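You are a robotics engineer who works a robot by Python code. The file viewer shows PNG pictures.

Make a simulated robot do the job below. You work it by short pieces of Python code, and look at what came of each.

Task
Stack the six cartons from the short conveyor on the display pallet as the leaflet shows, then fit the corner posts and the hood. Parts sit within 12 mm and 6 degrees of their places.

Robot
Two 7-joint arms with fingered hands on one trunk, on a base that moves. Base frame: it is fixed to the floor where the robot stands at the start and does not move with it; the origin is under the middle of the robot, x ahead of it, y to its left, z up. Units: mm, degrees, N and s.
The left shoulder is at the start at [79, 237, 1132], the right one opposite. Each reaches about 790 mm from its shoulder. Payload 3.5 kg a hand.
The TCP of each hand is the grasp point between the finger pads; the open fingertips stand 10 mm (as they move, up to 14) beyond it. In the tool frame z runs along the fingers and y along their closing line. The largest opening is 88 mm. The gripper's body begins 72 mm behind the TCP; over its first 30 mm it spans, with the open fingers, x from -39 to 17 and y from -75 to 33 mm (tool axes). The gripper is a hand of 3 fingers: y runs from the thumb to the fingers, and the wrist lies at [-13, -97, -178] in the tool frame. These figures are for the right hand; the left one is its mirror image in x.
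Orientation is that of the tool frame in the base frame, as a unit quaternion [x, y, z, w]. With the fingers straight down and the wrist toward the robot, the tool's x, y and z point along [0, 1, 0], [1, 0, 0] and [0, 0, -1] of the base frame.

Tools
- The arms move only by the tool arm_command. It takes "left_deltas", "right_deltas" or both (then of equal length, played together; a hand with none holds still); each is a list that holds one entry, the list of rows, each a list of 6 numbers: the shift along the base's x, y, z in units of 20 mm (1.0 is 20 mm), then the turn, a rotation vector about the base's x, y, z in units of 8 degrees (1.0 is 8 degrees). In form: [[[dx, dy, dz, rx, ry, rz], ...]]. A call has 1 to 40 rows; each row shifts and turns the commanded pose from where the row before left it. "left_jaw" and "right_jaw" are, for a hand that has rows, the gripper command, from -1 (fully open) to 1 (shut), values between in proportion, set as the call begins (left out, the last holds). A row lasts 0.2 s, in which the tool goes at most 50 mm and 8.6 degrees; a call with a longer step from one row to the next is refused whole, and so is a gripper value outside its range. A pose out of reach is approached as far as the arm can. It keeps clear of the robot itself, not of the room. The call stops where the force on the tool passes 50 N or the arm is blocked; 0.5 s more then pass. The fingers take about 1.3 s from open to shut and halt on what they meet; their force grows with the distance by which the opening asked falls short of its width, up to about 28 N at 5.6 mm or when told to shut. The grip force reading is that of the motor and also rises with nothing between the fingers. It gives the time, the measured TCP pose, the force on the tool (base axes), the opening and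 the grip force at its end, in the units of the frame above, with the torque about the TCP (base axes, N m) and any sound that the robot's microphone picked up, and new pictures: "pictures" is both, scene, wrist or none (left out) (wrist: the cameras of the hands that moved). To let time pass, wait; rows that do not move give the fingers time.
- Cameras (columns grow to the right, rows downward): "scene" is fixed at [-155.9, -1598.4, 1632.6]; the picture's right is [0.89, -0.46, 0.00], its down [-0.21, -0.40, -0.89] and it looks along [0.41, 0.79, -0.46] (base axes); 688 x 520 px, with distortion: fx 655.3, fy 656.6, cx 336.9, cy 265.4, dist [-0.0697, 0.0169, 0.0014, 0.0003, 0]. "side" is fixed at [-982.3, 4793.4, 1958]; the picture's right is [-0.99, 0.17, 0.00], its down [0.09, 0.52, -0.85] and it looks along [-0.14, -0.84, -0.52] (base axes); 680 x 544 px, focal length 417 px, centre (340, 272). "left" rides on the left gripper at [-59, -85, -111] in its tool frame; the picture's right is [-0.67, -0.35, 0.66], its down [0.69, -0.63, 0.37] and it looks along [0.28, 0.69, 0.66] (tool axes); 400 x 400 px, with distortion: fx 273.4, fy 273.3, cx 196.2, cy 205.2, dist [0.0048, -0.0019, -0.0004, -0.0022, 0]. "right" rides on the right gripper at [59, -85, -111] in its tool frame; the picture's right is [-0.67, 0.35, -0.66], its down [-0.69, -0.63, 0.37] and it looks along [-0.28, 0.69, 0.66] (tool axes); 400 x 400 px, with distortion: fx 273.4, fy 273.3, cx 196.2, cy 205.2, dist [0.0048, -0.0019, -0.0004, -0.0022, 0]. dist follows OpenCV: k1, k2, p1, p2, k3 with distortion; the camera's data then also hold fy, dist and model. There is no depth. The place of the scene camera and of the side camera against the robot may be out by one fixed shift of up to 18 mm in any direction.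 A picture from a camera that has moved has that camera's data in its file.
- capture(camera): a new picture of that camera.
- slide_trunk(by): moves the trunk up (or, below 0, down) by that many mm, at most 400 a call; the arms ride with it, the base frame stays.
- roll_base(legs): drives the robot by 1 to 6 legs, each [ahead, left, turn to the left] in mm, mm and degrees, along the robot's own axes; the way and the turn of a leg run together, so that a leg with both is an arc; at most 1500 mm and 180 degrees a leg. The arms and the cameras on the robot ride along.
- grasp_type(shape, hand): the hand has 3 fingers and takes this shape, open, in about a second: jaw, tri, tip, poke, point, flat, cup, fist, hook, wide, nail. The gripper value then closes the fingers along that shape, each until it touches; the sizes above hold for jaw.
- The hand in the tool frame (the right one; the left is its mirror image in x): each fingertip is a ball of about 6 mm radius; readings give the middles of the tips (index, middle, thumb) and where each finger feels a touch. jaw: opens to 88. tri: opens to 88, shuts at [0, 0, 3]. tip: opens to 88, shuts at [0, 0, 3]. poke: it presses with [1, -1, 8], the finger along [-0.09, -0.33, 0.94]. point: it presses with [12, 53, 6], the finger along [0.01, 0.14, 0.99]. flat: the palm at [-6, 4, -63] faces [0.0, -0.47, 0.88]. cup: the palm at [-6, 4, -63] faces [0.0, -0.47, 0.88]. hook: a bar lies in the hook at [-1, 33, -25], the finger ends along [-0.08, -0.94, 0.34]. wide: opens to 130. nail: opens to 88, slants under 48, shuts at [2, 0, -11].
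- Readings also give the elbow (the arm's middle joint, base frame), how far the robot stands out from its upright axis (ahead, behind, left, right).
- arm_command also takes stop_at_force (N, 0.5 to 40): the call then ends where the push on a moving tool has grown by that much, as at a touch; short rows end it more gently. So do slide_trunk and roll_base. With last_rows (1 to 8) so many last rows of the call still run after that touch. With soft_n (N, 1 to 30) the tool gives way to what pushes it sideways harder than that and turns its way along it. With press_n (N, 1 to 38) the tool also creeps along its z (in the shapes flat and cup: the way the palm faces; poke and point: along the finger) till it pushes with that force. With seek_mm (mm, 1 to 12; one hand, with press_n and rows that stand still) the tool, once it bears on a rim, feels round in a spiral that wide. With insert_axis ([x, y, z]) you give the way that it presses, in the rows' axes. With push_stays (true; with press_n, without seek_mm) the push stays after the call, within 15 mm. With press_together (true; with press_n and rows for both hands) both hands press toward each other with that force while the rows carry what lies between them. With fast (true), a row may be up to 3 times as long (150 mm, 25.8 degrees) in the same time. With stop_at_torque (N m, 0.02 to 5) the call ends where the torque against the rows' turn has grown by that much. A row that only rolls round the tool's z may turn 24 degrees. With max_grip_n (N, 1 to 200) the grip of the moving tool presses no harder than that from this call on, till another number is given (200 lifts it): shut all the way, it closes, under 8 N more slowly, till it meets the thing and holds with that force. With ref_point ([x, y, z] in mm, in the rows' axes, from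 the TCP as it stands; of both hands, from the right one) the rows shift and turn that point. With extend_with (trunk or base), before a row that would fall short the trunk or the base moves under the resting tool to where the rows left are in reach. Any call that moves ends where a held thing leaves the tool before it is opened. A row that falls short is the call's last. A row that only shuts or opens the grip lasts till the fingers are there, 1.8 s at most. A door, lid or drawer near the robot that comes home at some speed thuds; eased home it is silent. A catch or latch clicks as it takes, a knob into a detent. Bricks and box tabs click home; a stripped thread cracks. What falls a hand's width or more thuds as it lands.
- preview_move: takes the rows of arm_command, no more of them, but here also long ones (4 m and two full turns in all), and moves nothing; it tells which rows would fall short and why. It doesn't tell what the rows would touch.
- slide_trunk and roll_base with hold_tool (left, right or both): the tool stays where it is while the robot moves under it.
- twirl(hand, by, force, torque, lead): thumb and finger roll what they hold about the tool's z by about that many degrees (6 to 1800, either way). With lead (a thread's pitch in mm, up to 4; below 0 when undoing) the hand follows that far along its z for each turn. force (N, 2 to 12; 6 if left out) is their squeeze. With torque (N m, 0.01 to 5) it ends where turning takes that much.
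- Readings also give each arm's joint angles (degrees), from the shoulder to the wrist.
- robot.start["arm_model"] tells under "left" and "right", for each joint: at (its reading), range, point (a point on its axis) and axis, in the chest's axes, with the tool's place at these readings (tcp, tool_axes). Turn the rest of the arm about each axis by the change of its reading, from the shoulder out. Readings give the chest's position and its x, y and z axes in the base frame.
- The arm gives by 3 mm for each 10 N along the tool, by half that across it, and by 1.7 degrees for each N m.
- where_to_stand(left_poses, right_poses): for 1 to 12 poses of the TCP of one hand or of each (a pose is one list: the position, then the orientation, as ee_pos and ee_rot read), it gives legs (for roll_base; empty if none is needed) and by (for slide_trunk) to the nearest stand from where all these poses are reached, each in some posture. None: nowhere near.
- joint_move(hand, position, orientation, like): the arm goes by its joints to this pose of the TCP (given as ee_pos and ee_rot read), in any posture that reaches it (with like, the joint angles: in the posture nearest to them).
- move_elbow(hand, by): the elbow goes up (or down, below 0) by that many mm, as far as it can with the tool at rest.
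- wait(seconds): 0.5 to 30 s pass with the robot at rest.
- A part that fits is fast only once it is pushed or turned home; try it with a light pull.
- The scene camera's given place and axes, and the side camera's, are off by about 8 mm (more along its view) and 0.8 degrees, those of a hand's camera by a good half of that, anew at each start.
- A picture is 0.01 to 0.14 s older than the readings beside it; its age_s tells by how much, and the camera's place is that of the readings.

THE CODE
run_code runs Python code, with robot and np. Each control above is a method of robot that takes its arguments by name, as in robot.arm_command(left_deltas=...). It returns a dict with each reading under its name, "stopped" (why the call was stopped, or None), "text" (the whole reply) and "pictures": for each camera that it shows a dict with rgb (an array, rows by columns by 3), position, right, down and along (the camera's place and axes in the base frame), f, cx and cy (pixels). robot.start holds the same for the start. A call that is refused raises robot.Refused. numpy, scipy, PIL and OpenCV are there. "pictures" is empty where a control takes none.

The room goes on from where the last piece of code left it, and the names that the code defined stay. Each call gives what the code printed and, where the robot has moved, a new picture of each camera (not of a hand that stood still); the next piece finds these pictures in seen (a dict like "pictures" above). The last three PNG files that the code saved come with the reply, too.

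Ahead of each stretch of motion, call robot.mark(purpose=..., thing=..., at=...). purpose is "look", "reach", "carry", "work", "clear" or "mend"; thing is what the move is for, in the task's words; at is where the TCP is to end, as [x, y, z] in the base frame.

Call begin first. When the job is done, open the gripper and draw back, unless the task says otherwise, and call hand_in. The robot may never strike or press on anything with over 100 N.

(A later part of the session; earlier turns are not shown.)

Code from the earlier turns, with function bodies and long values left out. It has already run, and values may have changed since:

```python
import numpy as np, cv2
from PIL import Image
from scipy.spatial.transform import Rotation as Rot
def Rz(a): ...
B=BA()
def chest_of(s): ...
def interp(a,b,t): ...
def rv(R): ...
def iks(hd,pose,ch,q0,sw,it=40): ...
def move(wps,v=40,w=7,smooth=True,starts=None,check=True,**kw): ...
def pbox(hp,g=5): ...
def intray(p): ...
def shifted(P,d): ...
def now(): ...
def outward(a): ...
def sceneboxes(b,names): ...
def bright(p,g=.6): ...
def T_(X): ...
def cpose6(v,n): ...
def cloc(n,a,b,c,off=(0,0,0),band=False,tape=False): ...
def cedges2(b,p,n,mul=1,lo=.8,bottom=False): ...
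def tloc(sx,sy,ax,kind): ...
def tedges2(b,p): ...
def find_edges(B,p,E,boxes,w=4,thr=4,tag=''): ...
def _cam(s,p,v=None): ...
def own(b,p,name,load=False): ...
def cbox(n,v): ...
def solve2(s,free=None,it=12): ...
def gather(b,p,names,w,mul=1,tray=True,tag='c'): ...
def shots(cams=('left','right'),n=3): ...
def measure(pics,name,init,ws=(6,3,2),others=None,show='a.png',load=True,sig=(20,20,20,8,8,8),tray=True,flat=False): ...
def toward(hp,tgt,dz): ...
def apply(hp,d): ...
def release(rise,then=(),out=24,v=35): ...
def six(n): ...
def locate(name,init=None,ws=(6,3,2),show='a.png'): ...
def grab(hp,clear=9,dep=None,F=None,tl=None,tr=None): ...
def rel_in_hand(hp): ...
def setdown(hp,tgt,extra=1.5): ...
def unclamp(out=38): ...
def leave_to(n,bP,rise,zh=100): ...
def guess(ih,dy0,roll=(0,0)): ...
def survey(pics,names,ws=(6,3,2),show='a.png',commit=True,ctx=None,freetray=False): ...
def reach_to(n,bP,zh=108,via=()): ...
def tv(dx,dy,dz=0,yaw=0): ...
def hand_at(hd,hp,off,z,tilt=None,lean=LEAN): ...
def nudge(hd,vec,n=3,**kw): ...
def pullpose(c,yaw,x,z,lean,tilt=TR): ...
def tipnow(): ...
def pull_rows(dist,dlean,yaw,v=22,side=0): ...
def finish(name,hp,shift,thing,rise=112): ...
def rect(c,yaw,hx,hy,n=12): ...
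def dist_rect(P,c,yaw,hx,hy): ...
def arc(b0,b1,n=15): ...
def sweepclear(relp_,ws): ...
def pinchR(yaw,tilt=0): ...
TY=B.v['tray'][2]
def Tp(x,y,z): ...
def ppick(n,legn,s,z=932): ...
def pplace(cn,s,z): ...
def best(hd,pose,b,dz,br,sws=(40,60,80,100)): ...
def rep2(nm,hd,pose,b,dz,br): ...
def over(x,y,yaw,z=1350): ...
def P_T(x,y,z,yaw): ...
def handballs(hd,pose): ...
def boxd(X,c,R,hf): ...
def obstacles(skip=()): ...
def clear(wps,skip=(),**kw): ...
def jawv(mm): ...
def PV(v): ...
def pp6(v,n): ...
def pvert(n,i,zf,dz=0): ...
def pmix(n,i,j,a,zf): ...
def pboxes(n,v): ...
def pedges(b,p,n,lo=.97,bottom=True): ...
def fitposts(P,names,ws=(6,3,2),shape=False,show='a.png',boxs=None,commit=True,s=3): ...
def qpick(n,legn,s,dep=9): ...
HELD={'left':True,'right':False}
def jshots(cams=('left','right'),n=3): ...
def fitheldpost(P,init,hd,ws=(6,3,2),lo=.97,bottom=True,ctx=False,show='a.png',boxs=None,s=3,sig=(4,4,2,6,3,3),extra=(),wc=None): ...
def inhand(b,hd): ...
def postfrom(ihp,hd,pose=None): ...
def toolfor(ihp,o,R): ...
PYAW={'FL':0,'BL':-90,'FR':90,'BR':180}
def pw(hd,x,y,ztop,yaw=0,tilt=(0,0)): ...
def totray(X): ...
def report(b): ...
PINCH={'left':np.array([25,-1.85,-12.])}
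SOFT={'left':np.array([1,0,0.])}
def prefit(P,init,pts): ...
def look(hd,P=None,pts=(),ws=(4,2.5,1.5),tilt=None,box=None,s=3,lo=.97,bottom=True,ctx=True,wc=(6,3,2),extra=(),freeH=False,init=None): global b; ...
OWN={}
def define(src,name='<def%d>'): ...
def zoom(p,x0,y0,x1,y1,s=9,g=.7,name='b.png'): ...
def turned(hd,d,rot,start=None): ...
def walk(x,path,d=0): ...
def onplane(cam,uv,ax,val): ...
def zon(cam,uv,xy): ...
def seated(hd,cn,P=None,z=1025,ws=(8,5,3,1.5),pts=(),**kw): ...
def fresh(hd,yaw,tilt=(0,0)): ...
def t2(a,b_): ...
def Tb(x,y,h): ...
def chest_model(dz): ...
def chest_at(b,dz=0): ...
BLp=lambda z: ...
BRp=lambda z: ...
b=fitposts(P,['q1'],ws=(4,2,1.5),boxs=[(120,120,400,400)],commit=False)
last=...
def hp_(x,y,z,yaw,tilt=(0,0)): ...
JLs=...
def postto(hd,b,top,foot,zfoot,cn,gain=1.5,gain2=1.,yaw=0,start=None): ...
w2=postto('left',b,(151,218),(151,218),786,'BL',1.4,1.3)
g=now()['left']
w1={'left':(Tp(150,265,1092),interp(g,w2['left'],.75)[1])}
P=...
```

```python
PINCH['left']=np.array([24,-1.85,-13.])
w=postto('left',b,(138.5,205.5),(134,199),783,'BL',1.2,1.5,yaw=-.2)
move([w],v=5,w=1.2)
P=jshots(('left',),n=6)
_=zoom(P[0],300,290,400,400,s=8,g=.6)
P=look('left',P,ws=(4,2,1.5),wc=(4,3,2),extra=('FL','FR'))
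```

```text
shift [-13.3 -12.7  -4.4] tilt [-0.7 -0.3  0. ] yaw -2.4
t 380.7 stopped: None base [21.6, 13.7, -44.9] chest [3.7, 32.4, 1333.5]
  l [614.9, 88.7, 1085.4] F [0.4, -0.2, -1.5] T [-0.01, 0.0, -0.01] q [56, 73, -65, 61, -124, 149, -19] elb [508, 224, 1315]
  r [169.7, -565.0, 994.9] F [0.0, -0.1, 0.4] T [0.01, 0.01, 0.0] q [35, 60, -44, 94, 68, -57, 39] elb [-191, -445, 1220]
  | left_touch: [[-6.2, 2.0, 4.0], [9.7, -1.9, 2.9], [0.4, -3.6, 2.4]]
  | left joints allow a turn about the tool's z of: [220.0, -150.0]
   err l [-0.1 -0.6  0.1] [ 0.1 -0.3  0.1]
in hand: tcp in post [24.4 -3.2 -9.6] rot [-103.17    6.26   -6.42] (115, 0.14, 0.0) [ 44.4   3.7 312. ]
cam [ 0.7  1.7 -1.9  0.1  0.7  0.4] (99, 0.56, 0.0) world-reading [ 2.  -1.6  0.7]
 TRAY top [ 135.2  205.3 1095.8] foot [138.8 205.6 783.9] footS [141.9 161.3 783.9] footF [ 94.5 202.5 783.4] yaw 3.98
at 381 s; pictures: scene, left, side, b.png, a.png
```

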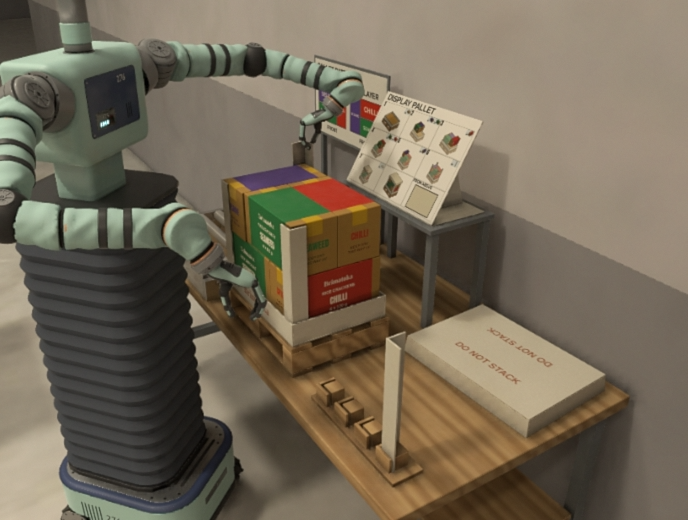

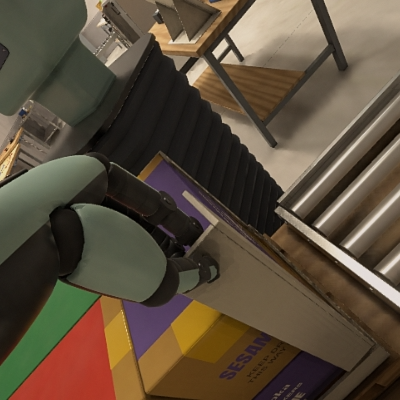

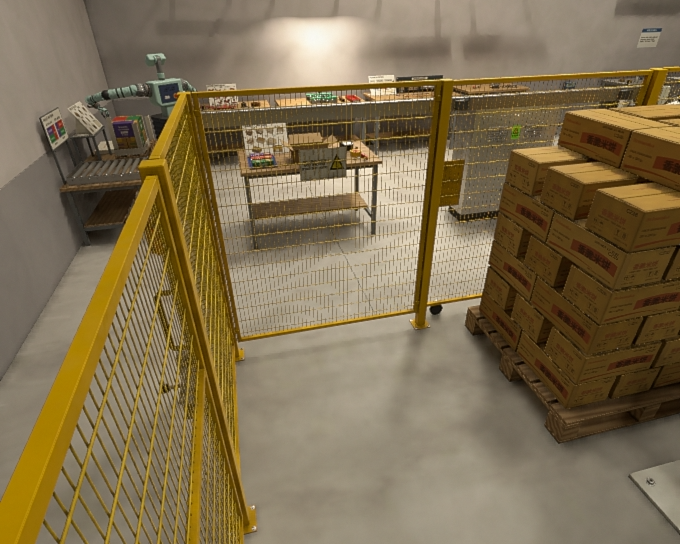

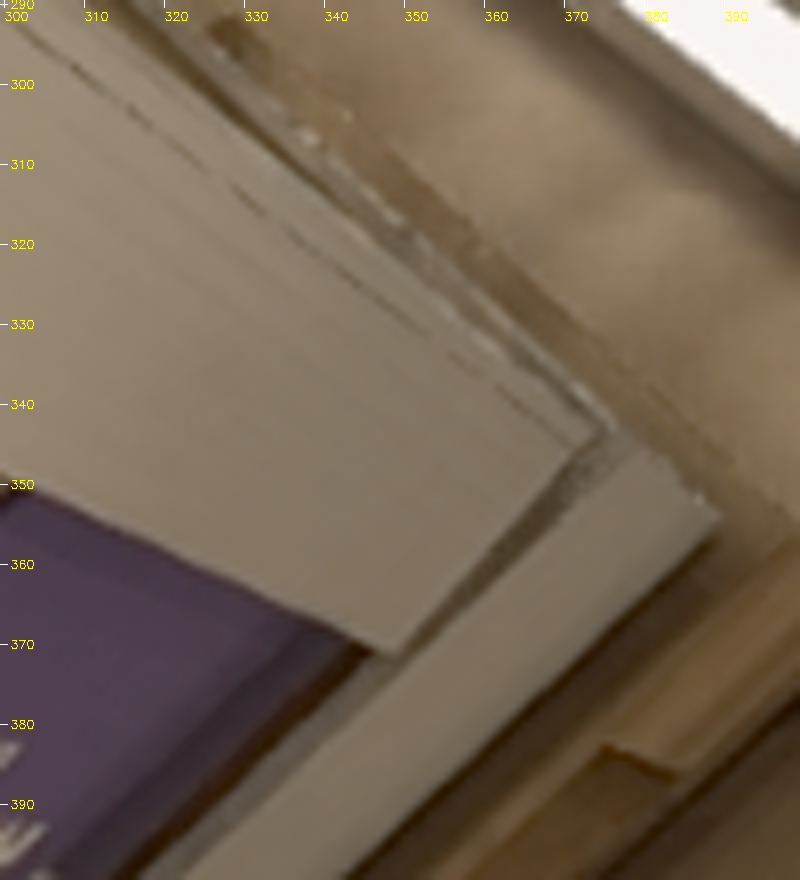

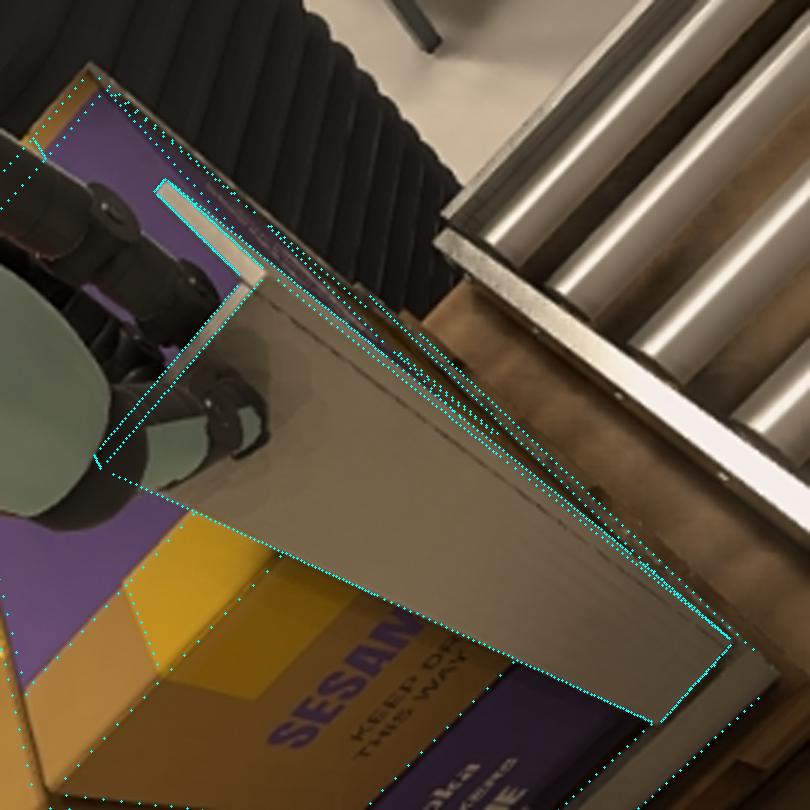

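```python
tiles=[zoom(P[0],160,170,230,260,s=4,g=.8,name=None)]
def fend(p):
    # column of the far end of the free leg's top edge: brightest blob near it
    return None
for i in range(3):
    r=robot.wait(seconds=.7); last=r; print(r['time_s'],r['left_fingertips'],r['left_opening'],r['left_grip_force'],r.get('left_touch'))
    P=jshots(('left',),n=3); tiles.append(zoom(P[0],160,170,230,260,s=4,g=.8,name=None))
    t_=np.array(r['left_touch'])
    if t_[0,1]-t_[1,1]<1.0: break
Image.fromarray(np.hstack(tiles)).save('b.png')
```

```text
381.5 [[-5.8, 4.9, 2.9], [10.7, 2.5, 2.9], [-1.6, -6.8, 2.3]] 0.0 16.5 [[-5.8, 1.6, 2.9], [9.6, -1.6, 1.1], [0.1, -4.2, 2.3]]
382.2 [[-5.8, 4.9, 2.9], [10.7, 2.5, 2.9], [-0.5, -6.5, 1.0]] 0.0 15.9 [[-7.0, 2.2, 3.1], [9.9, -1.3, 2.0], [-0.5, -3.7, 2.6]]
382.9 [[-5.8, 4.9, 2.9], [10.7, 2.5, 2.9], [-0.5, -6.5, 1.0]] 0.0 15.5 [[-5.8, 1.5, 2.5], [10.5, -1.1, 1.9], [0.6, -3.0, 3.0]]
at 383 s; pictures: scene, side, b.png
```

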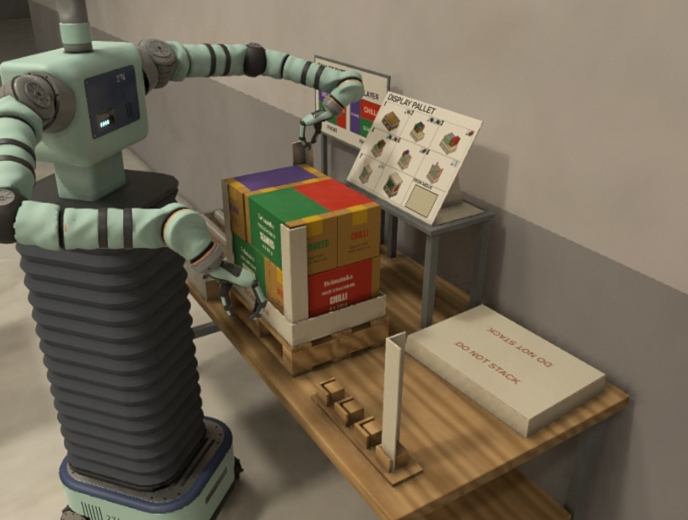

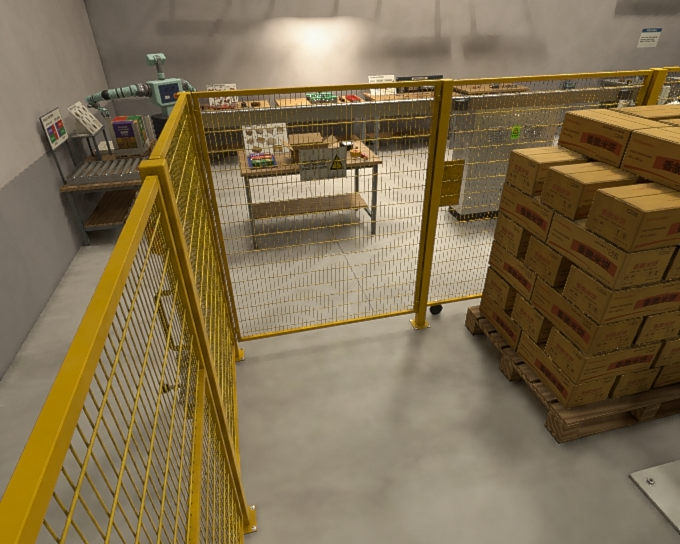

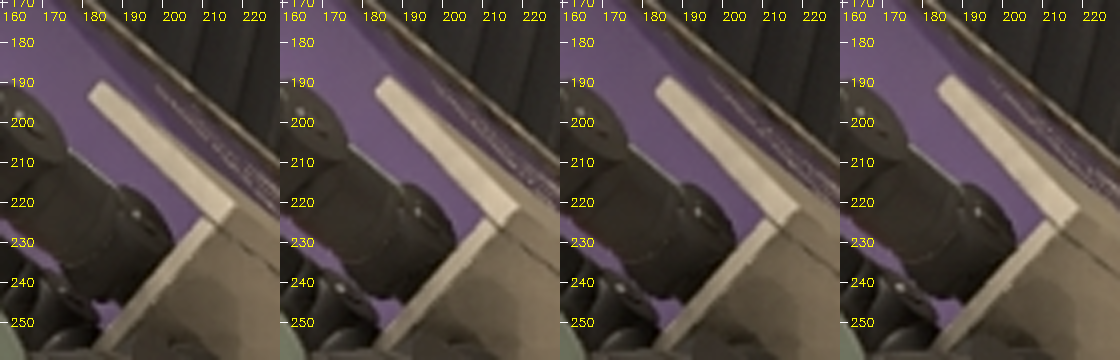

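```python
P=jshots(('left',),n=6)
P=look('left',P,ws=(4,2,1.5),wc=(4,3,2),extra=('FL','FR'),box=(0,100,400,400),s=3)
```

```text
in hand: tcp in post [24.1 -2.7 -9.5] rot [-100.55    6.32   -6.61] (123, 0.15, 0.0) [ 44.4   3.7 312. ]
cam [ 0.8  1.5 -2.1  0.1  0.7  0.4] (90, 0.57, 0.0) world-reading [ 2.1 -1.4  0.9]
 TRAY top [ 136.   205.1 1095.7] foot [139.  203.4 783.7] footS [140.1 159.  784. ] footF [ 94.6 202.3 783.3] yaw 1.43
at 383 s; pictures: a.png
```

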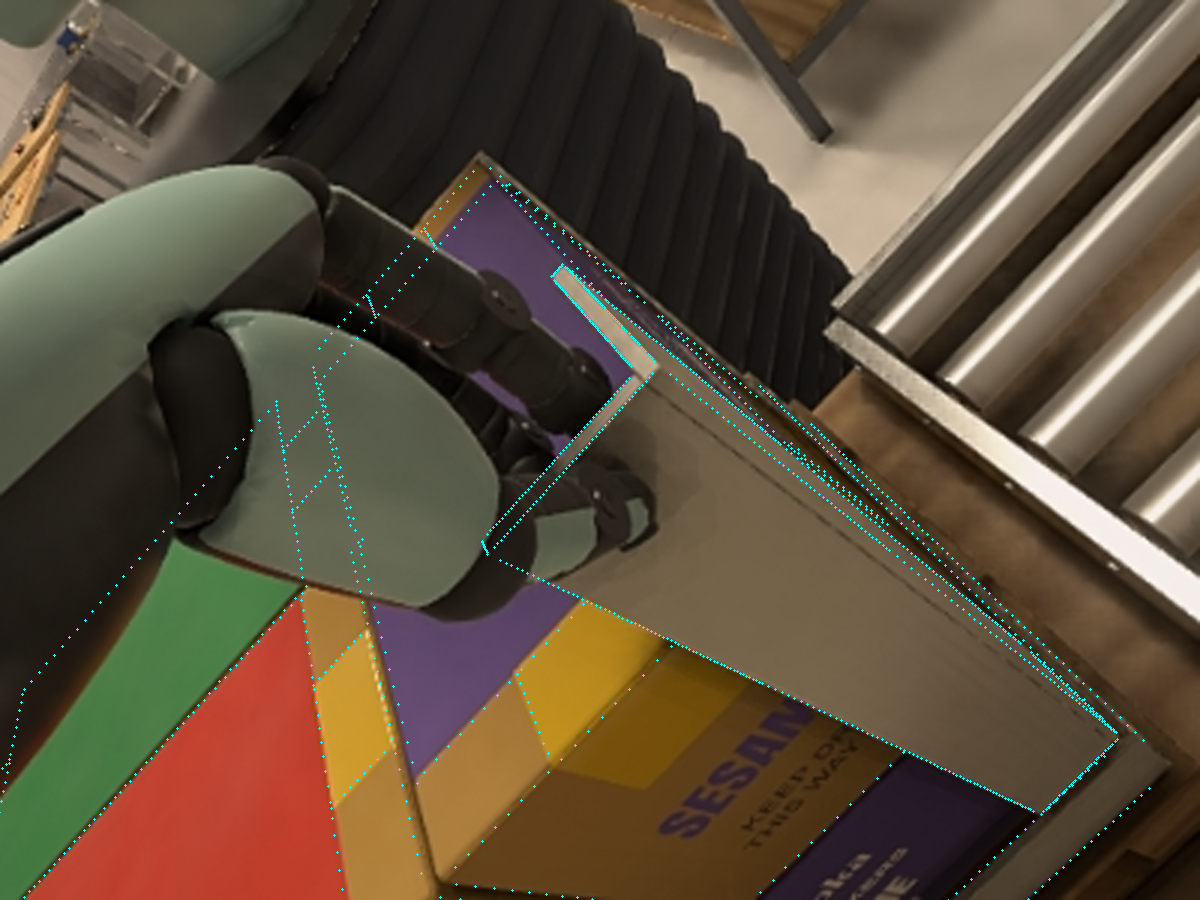

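```python
w=postto('left',b,(137,205),(132.5,200),781,'BL',1.3,1.3,yaw=-.5)
move([w],v=5,w=1.2)
P=jshots(('left',),n=6)
_=zoom(P[0],300,290,400,400,s=8,g=.6)
P=look('left',P,ws=(4,2,1.5),wc=(4,3,2),extra=('FL','FR'))
```

```text
shift [-0.1 -0.2 -2.4] tilt [-0.8  1.8 -0. ] yaw -1.9
t 384.2 stopped: None base [21.6, 13.7, -44.9] chest [3.7, 32.3, 1333.5]
  l [615.1, 89.4, 1082.0] F [-0.4, -0.7, -1.3] T [0.03, 0.03, 0.04] q [58, 72, -69, 58, -124, 151, -25] elb [507, 215, 1319]
  r [169.7, -565.0, 994.9] F [0.0, 0.0, -0.8] T [-0.03, -0.02, -0.02] q [35, 60, -44, 94, 68, -57, 39] elb [-191, -445, 1220]
  | left_touch: [[-5.9, 2.0, 3.2], [10.8, -0.6, 2.4], [0.8, -4.3, 1.9]]
  | left joints allow a turn about the tool's z of: [220.0, -150.0]
   err l [ 0.2  1.  -1. ] [-0.1  0.2 -0.2]
in hand: tcp in post [22.  -2.5 -9.8] rot [-99.11   5.4   -7.72] (122, 0.14, 0.0) [ 44.4   3.7 312. ]
cam [ 1.4  2.6 -2.6 -0.2  0.5  0.2] (74, 0.49, 0.01) world-reading [ 3.  -1.1  0.3]
 TRAY top [ 138.5  203.9 1091.9] foot [135.5 201.8 780. ] footS [133.4 157.4 780.3] footF [ 91.1 203.8 780.4] yaw -2.6
at 384 s; pictures: scene, left, side, b.png, a.png
```

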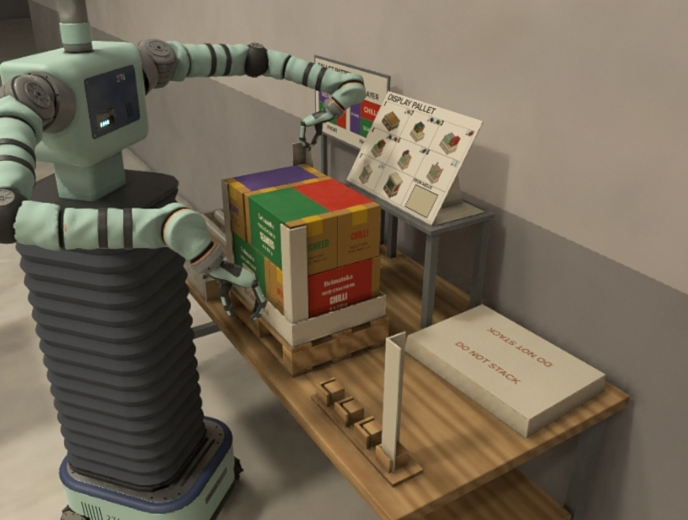

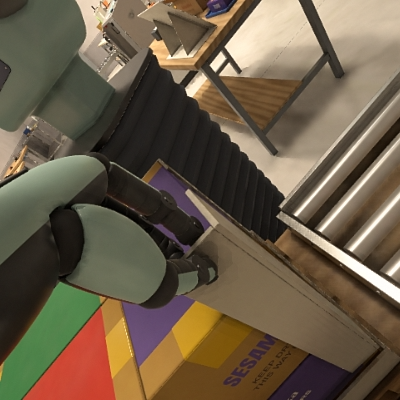

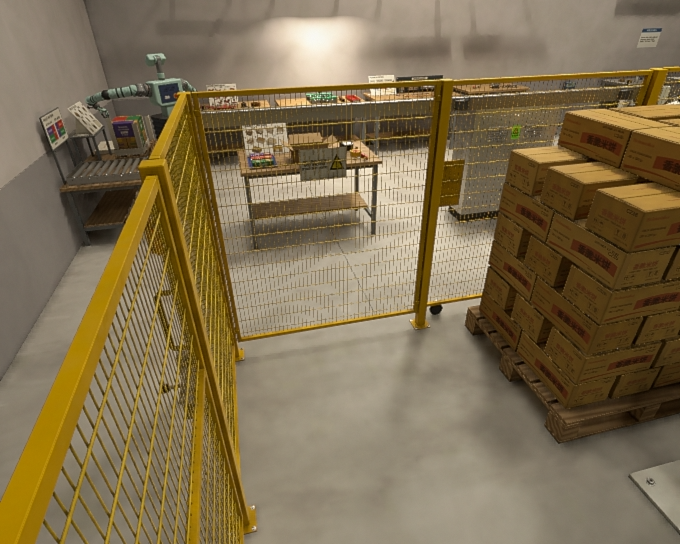

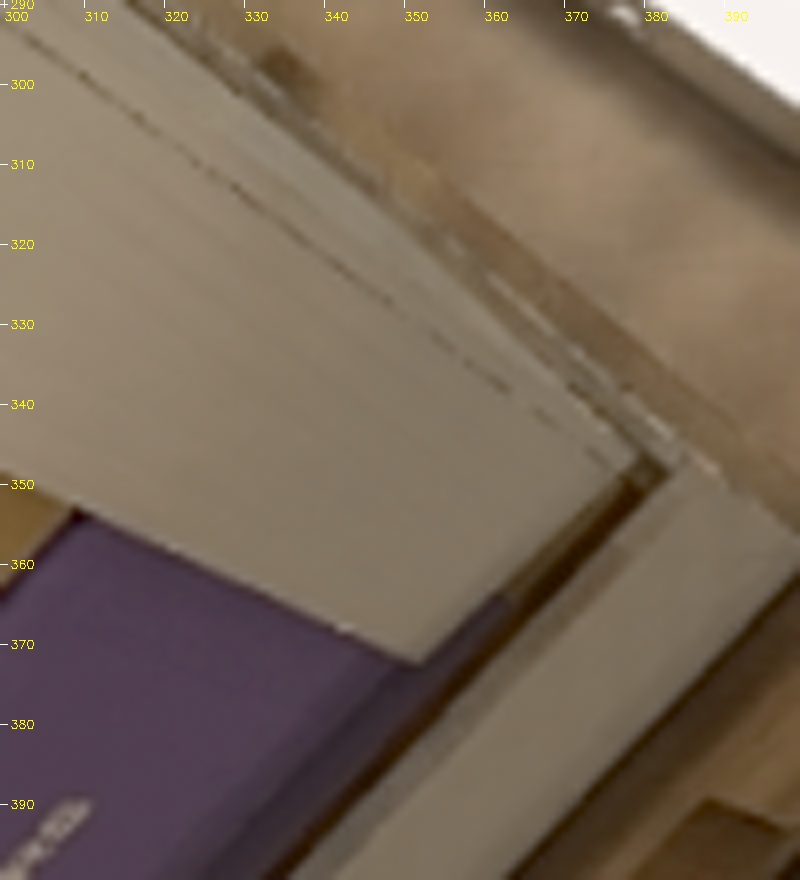

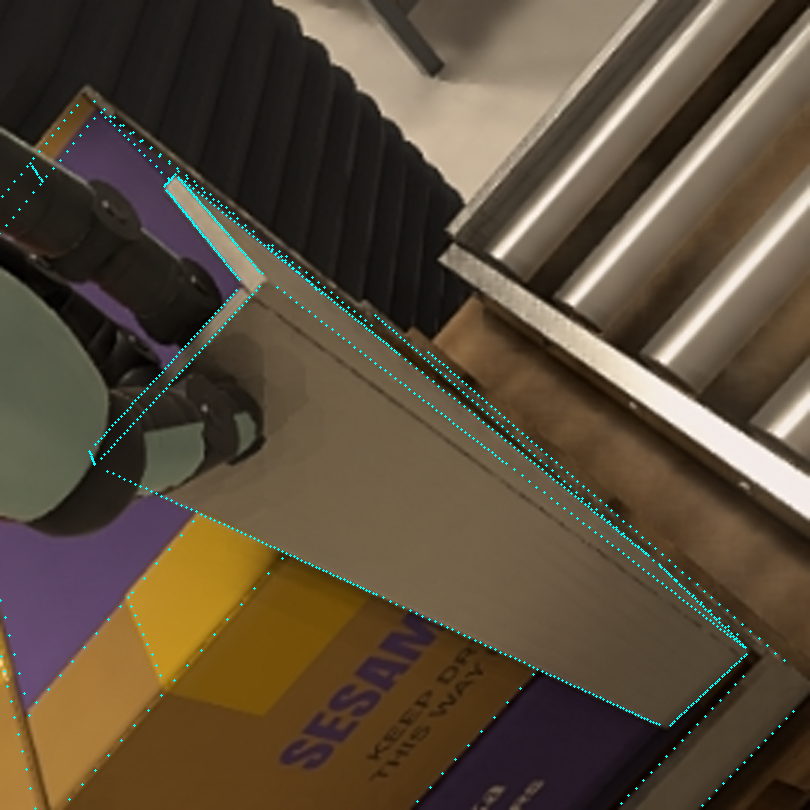

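```python
w0=turned('left',[0,0,-1],[-.5,0,2.9]); w1=turned('left',[0,0,-17],[-.5,0,3.1])
move([w0,w1],v=4.5,w=1.6,smooth=False,stop_at_force=3)
P=jshots(('left',),n=6)
_=zoom(P[0],300,290,400,400,s=8,g=.6)
P=look('left',P,ws=(4,2,1.5),wc=(4,3,2),extra=('FL','FR'),bottom=False,lo=.92)
```

```text
t 385.8 stopped: None base [21.6, 13.7, -44.9] chest [3.8, 32.3, 1333.5]
  l [614.8, 88.0, 1065.3] F [0.2, 0.3, 0.0] T [0.0, 0.0, 0.02] q [54, 71, -66, 56, -122, 148, -21] elb [503, 215, 1305]
  r [169.7, -565.1, 994.8] F [0.3, -0.1, 0.0] T [0.01, 0.0, 0.02] q [35, 60, -44, 94, 68, -57, 39] elb [-191, -445, 1220]
  | left_touch: [[-7.0, 2.1, 3.1], [9.4, -1.4, 1.6], [1.5, -4.3, 2.0]]
  | left joints allow a turn about the tool's z of: [220.0, -150.0]
   err l [-0.3 -1.4  0.3] [-0.1  0.1  0.4]
in hand: tcp in post [20.5  0.3 -8.2] rot [-94.39   4.05  -7.91] (96, 0.14, 0.0) [ 44.4   3.7 312. ]
cam [ 0.2  2.2 -1.2  0.1  0.4  0.3] (104, 0.55, 0.01) world-reading [ 1.9 -1.9 -0.1]
 TRAY top [ 134.5  200.4 1073.4] foot [131.8 199.1 761.4] footS [128.8 154.8 761.6] footF [ 87.5 202.1 761.7] yaw -3.84
at 386 s; pictures: scene, left, side, b.png, a.png
```

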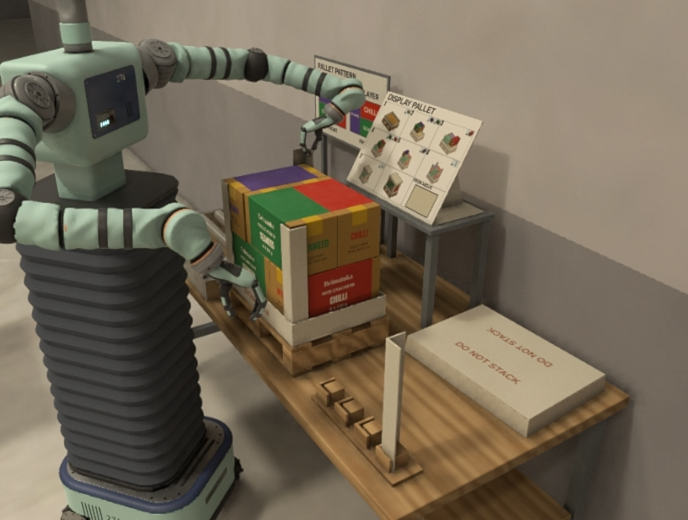

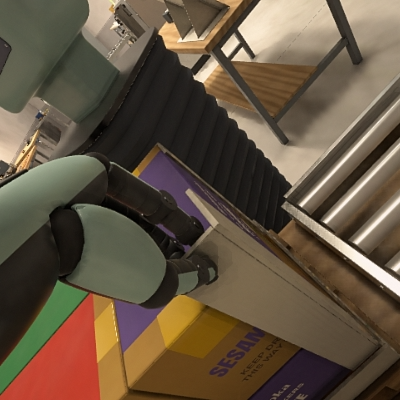

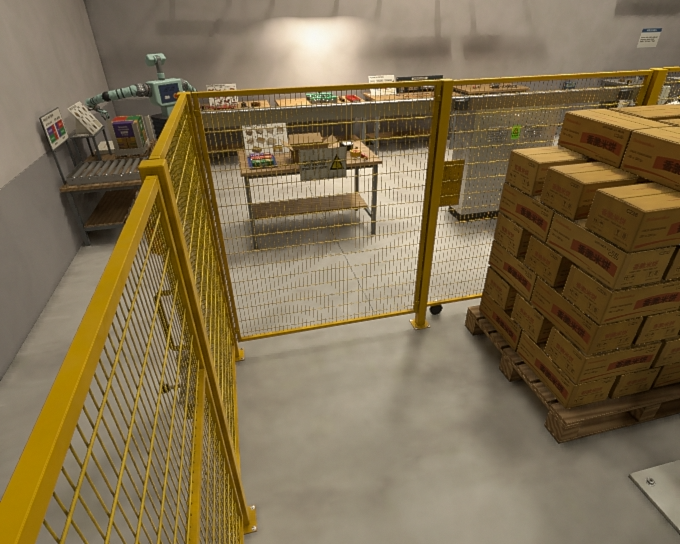

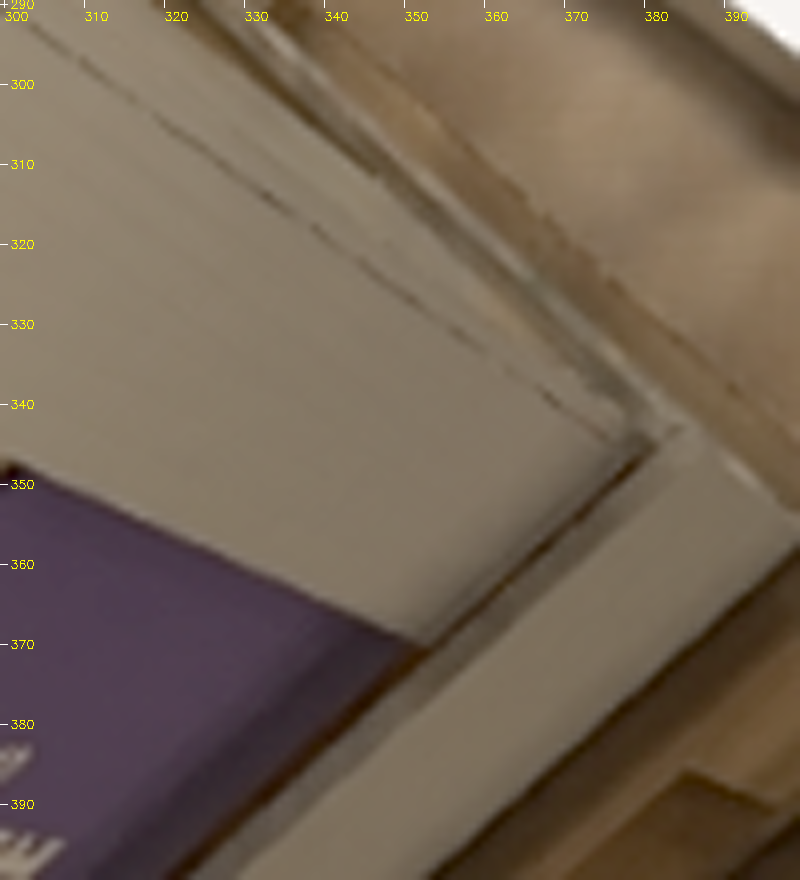

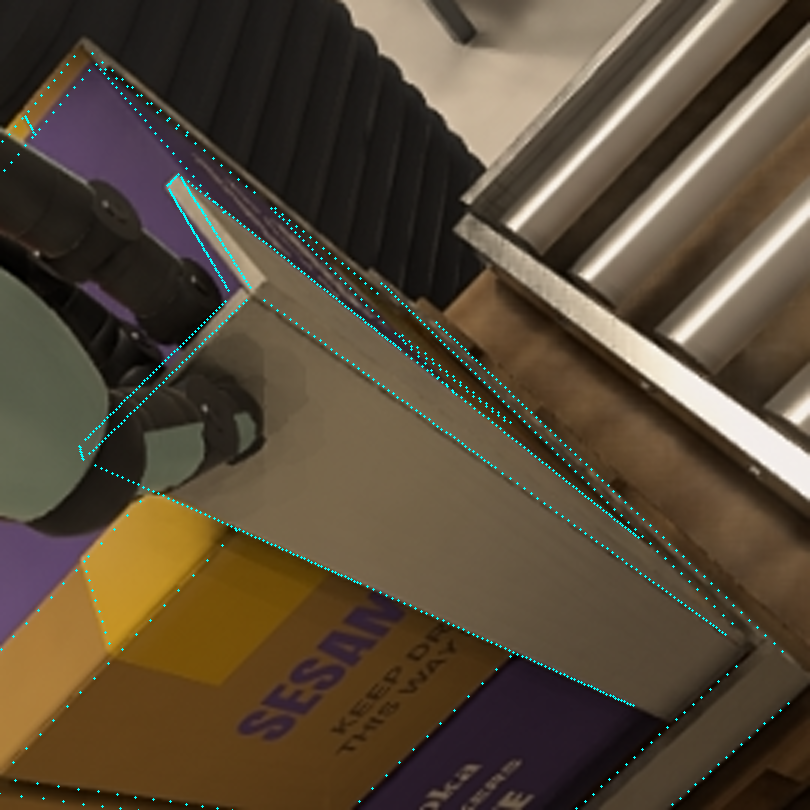

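```python
import inspect
print(now()['left'][0], HELD)
P=look('left',init=fresh('left',TY-90),pts=[(0,1,(219,224)),(5,1,(189,187))],bottom=False)
im=zoom(P[0],150,150,330,400,s=4,name='b.png')
Image.fromarray(P[0]['rgb'].astype(np.uint8)).resize((1000,1000),Image.BICUBIC).save('c.png')
```

```text
[ 614.8   88.  1065.3] {'left': True, 'right': False}
in hand: tcp in post [25.  -2.2 -9.6] rot [-101.28    1.98  -12.2 ] (60, 0.46, 0.0) [ 44.4   3.7 312. ]
cam [-2.   4.6  0.5 -0.1  0.   0.1] (80, 0.55, 0.01) world-reading [ 1.2 -4.6 -1.1]
 TRAY top [ 132.9  201.8 1075.2] foot [156.5 218.2 764.5] footS [158.3 173.8 762.3] footF [112.2 216.5 761. ] yaw 2.31
at 386 s; pictures: a.png, b.png, c.png
```

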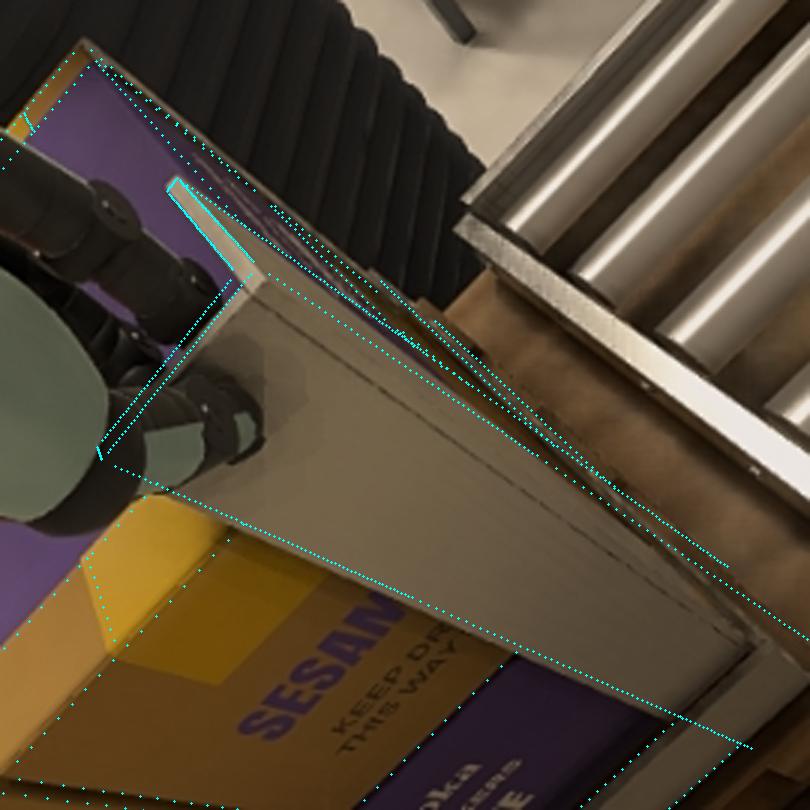

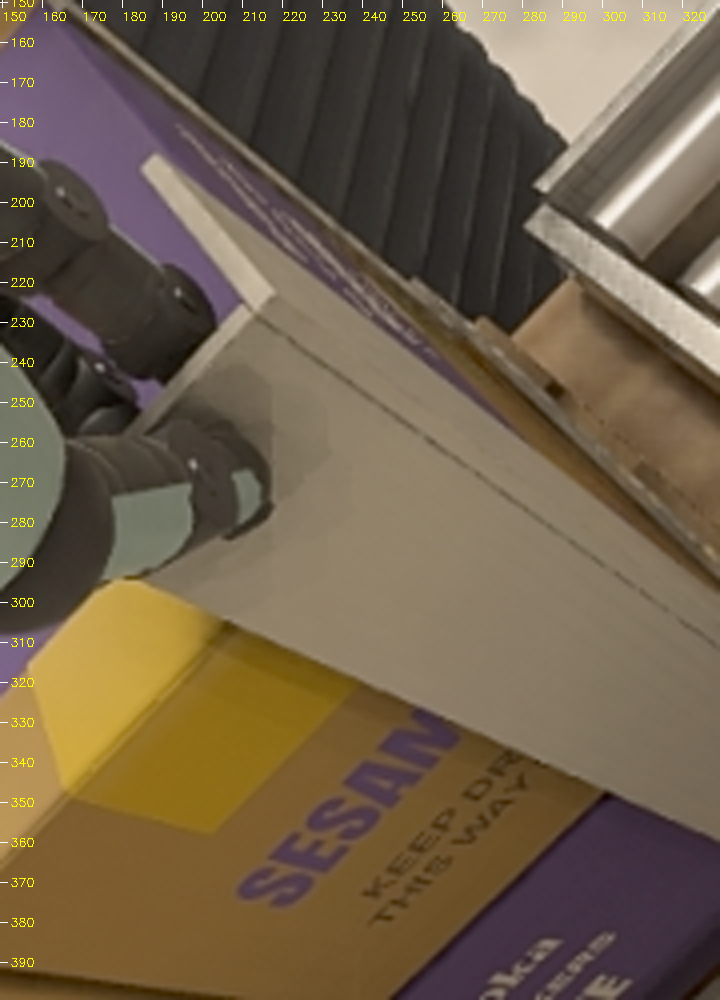

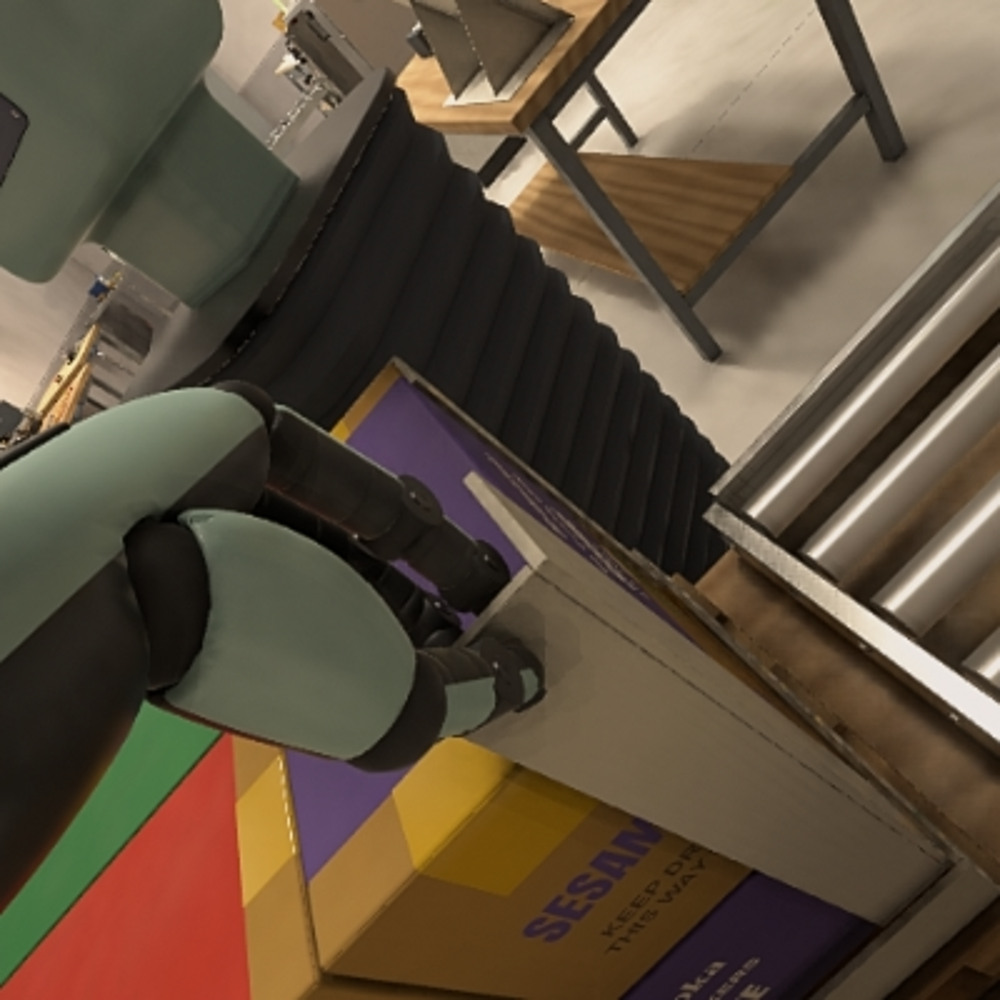

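```python
P=look('left',P,init=fresh('left',TY-90),pts=[(0,0,(219.5,223)),(5,0,(189,187.5))],bottom=False)
im=zoom(P[0],320,300,400,400,s=10,name='b.png')
print(PV(B.v))
```

```text
in hand: tcp in post [ 24.2  -3.6 -10.1] rot [-99.05   4.57  -7.85] (99, 0.09, 0.0) [ 44.4   3.7 312. ]
cam [ 0.5  2.  -1.1  0.1  0.5  0.4] (103, 0.53, 0.01) world-reading [ 1.8 -1.7 -0.2]
 TRAY top [ 136.6  204.2 1075.2] foot [135.2 203.5 763.2] footS [135.9 159.2 763.3] footF [ 90.8 202.8 763.4] yaw 0.92
[[  0.    0. ]
 [ 44.4   0. ]
 [ 44.4  -3.7]
 [  3.7  -3.7]
 [  3.7 -44.4]
 [  0.  -44.4]]
at 386 s; pictures: a.png, b.png
```

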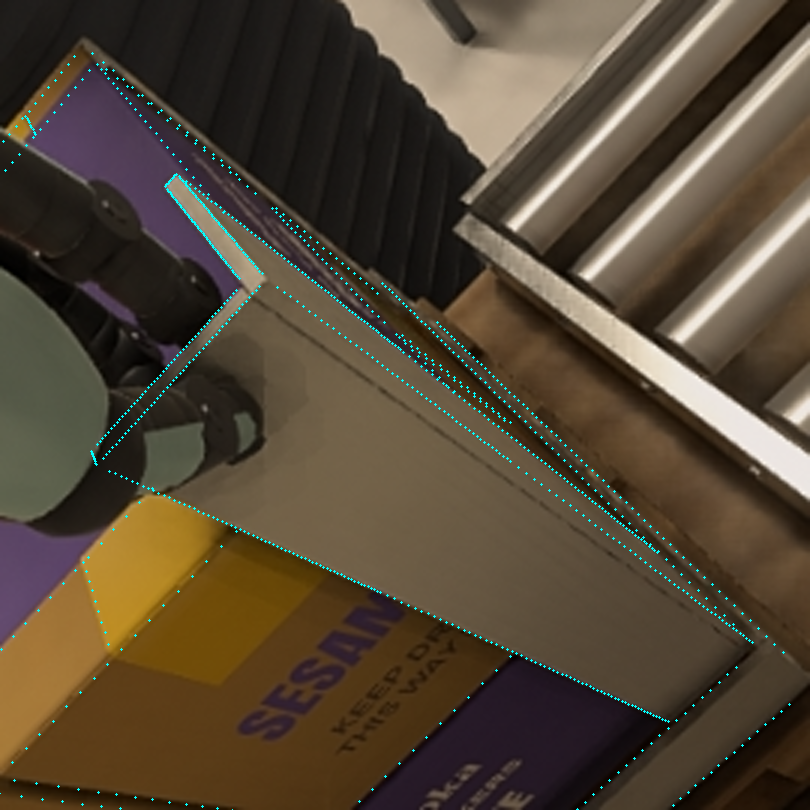

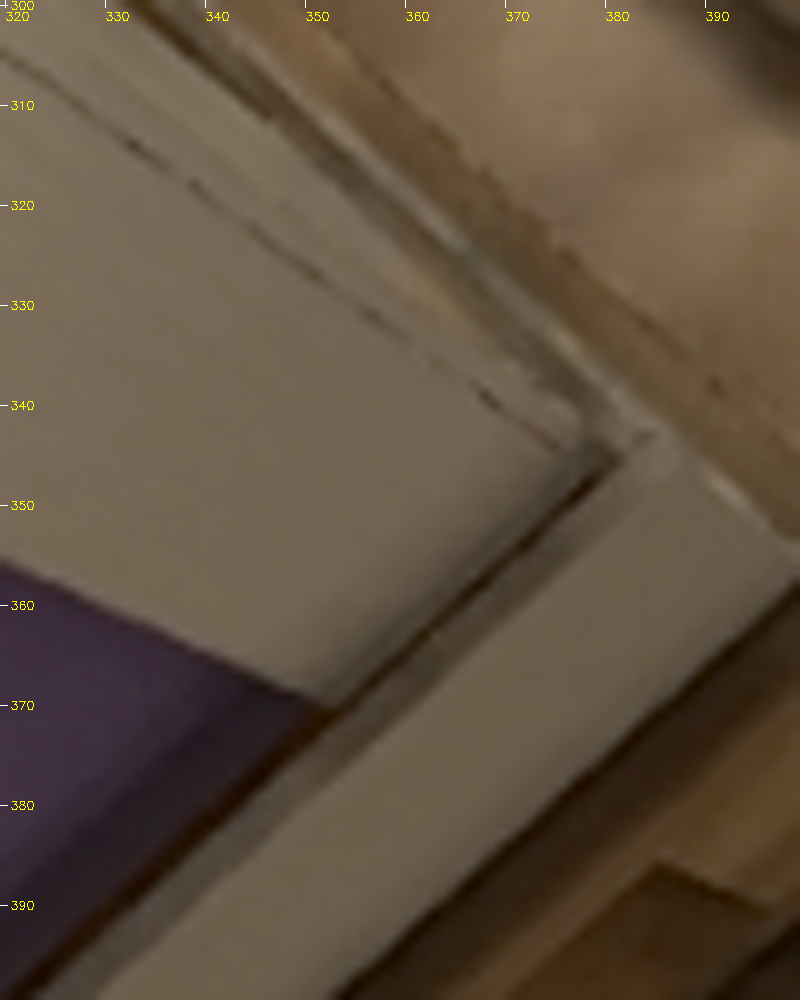

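```python
robot.mark(purpose='work',thing='corner post (back left)',at=[614.8,88,1042])
r=move([turned('left',(0.5,-0.3,-4),(0.5,-4.5,-0.8)),turned('left',(0.6,-0.6,-10),(2.2,-5,-1.2))],v=12,w=3,stop_at_force=8)
P=look('left',bottom=False,tilt=(0,0))
im=zoom(P[0],320,300,400,400,s=10,name='b.png')
```

```text
t 387.2 stopped: None base [21.6, 13.7, -44.9] chest [3.8, 32.0, 1333.5]
  l [616.0, 87.6, 1056.1] F [-0.8, -0.1, -1.8] T [0.0, 0.04, 0.02] q [52, 71, -62, 62, -123, 142, -13] elb [503, 224, 1299]
  r [169.9, -565.2, 994.7] F [0.3, -0.2, -0.9] T [0.0, 0.03, 0.02] q [35, 60, -44, 94, 68, -57, 39] elb [-191, -445, 1220]
  | left_touch: [[-6.1, 1.0, 3.6], [9.2, -1.3, 2.3], [0.6, -4.0, 1.3]]
  | left joints allow a turn about the tool's z of: [220.0, -150.0]
   err l [0.6 0.2 0.8] [ 0.1 -0.1 -0.3]
in hand: tcp in post [ 22.6  -3.  -10.2] rot [-99.     6.72  -3.14] (108, 0.11, 0.0) [ 44.4   3.7 312. ]
cam [-2.6  5.  -0.4 -0.3 -0.1  0.3] (86, 0.54, 0.0) world-reading [ 1.6 -4.4 -0.4]
 TRAY top [ 137.4  199.4 1066. ] foot [139.  201.5 754. ] footS [138.2 157.1 753.7] footF [ 94.6 202.3 753.8] yaw -1.01
at 387 s; pictures: scene, left, side, a.png, b.png
```

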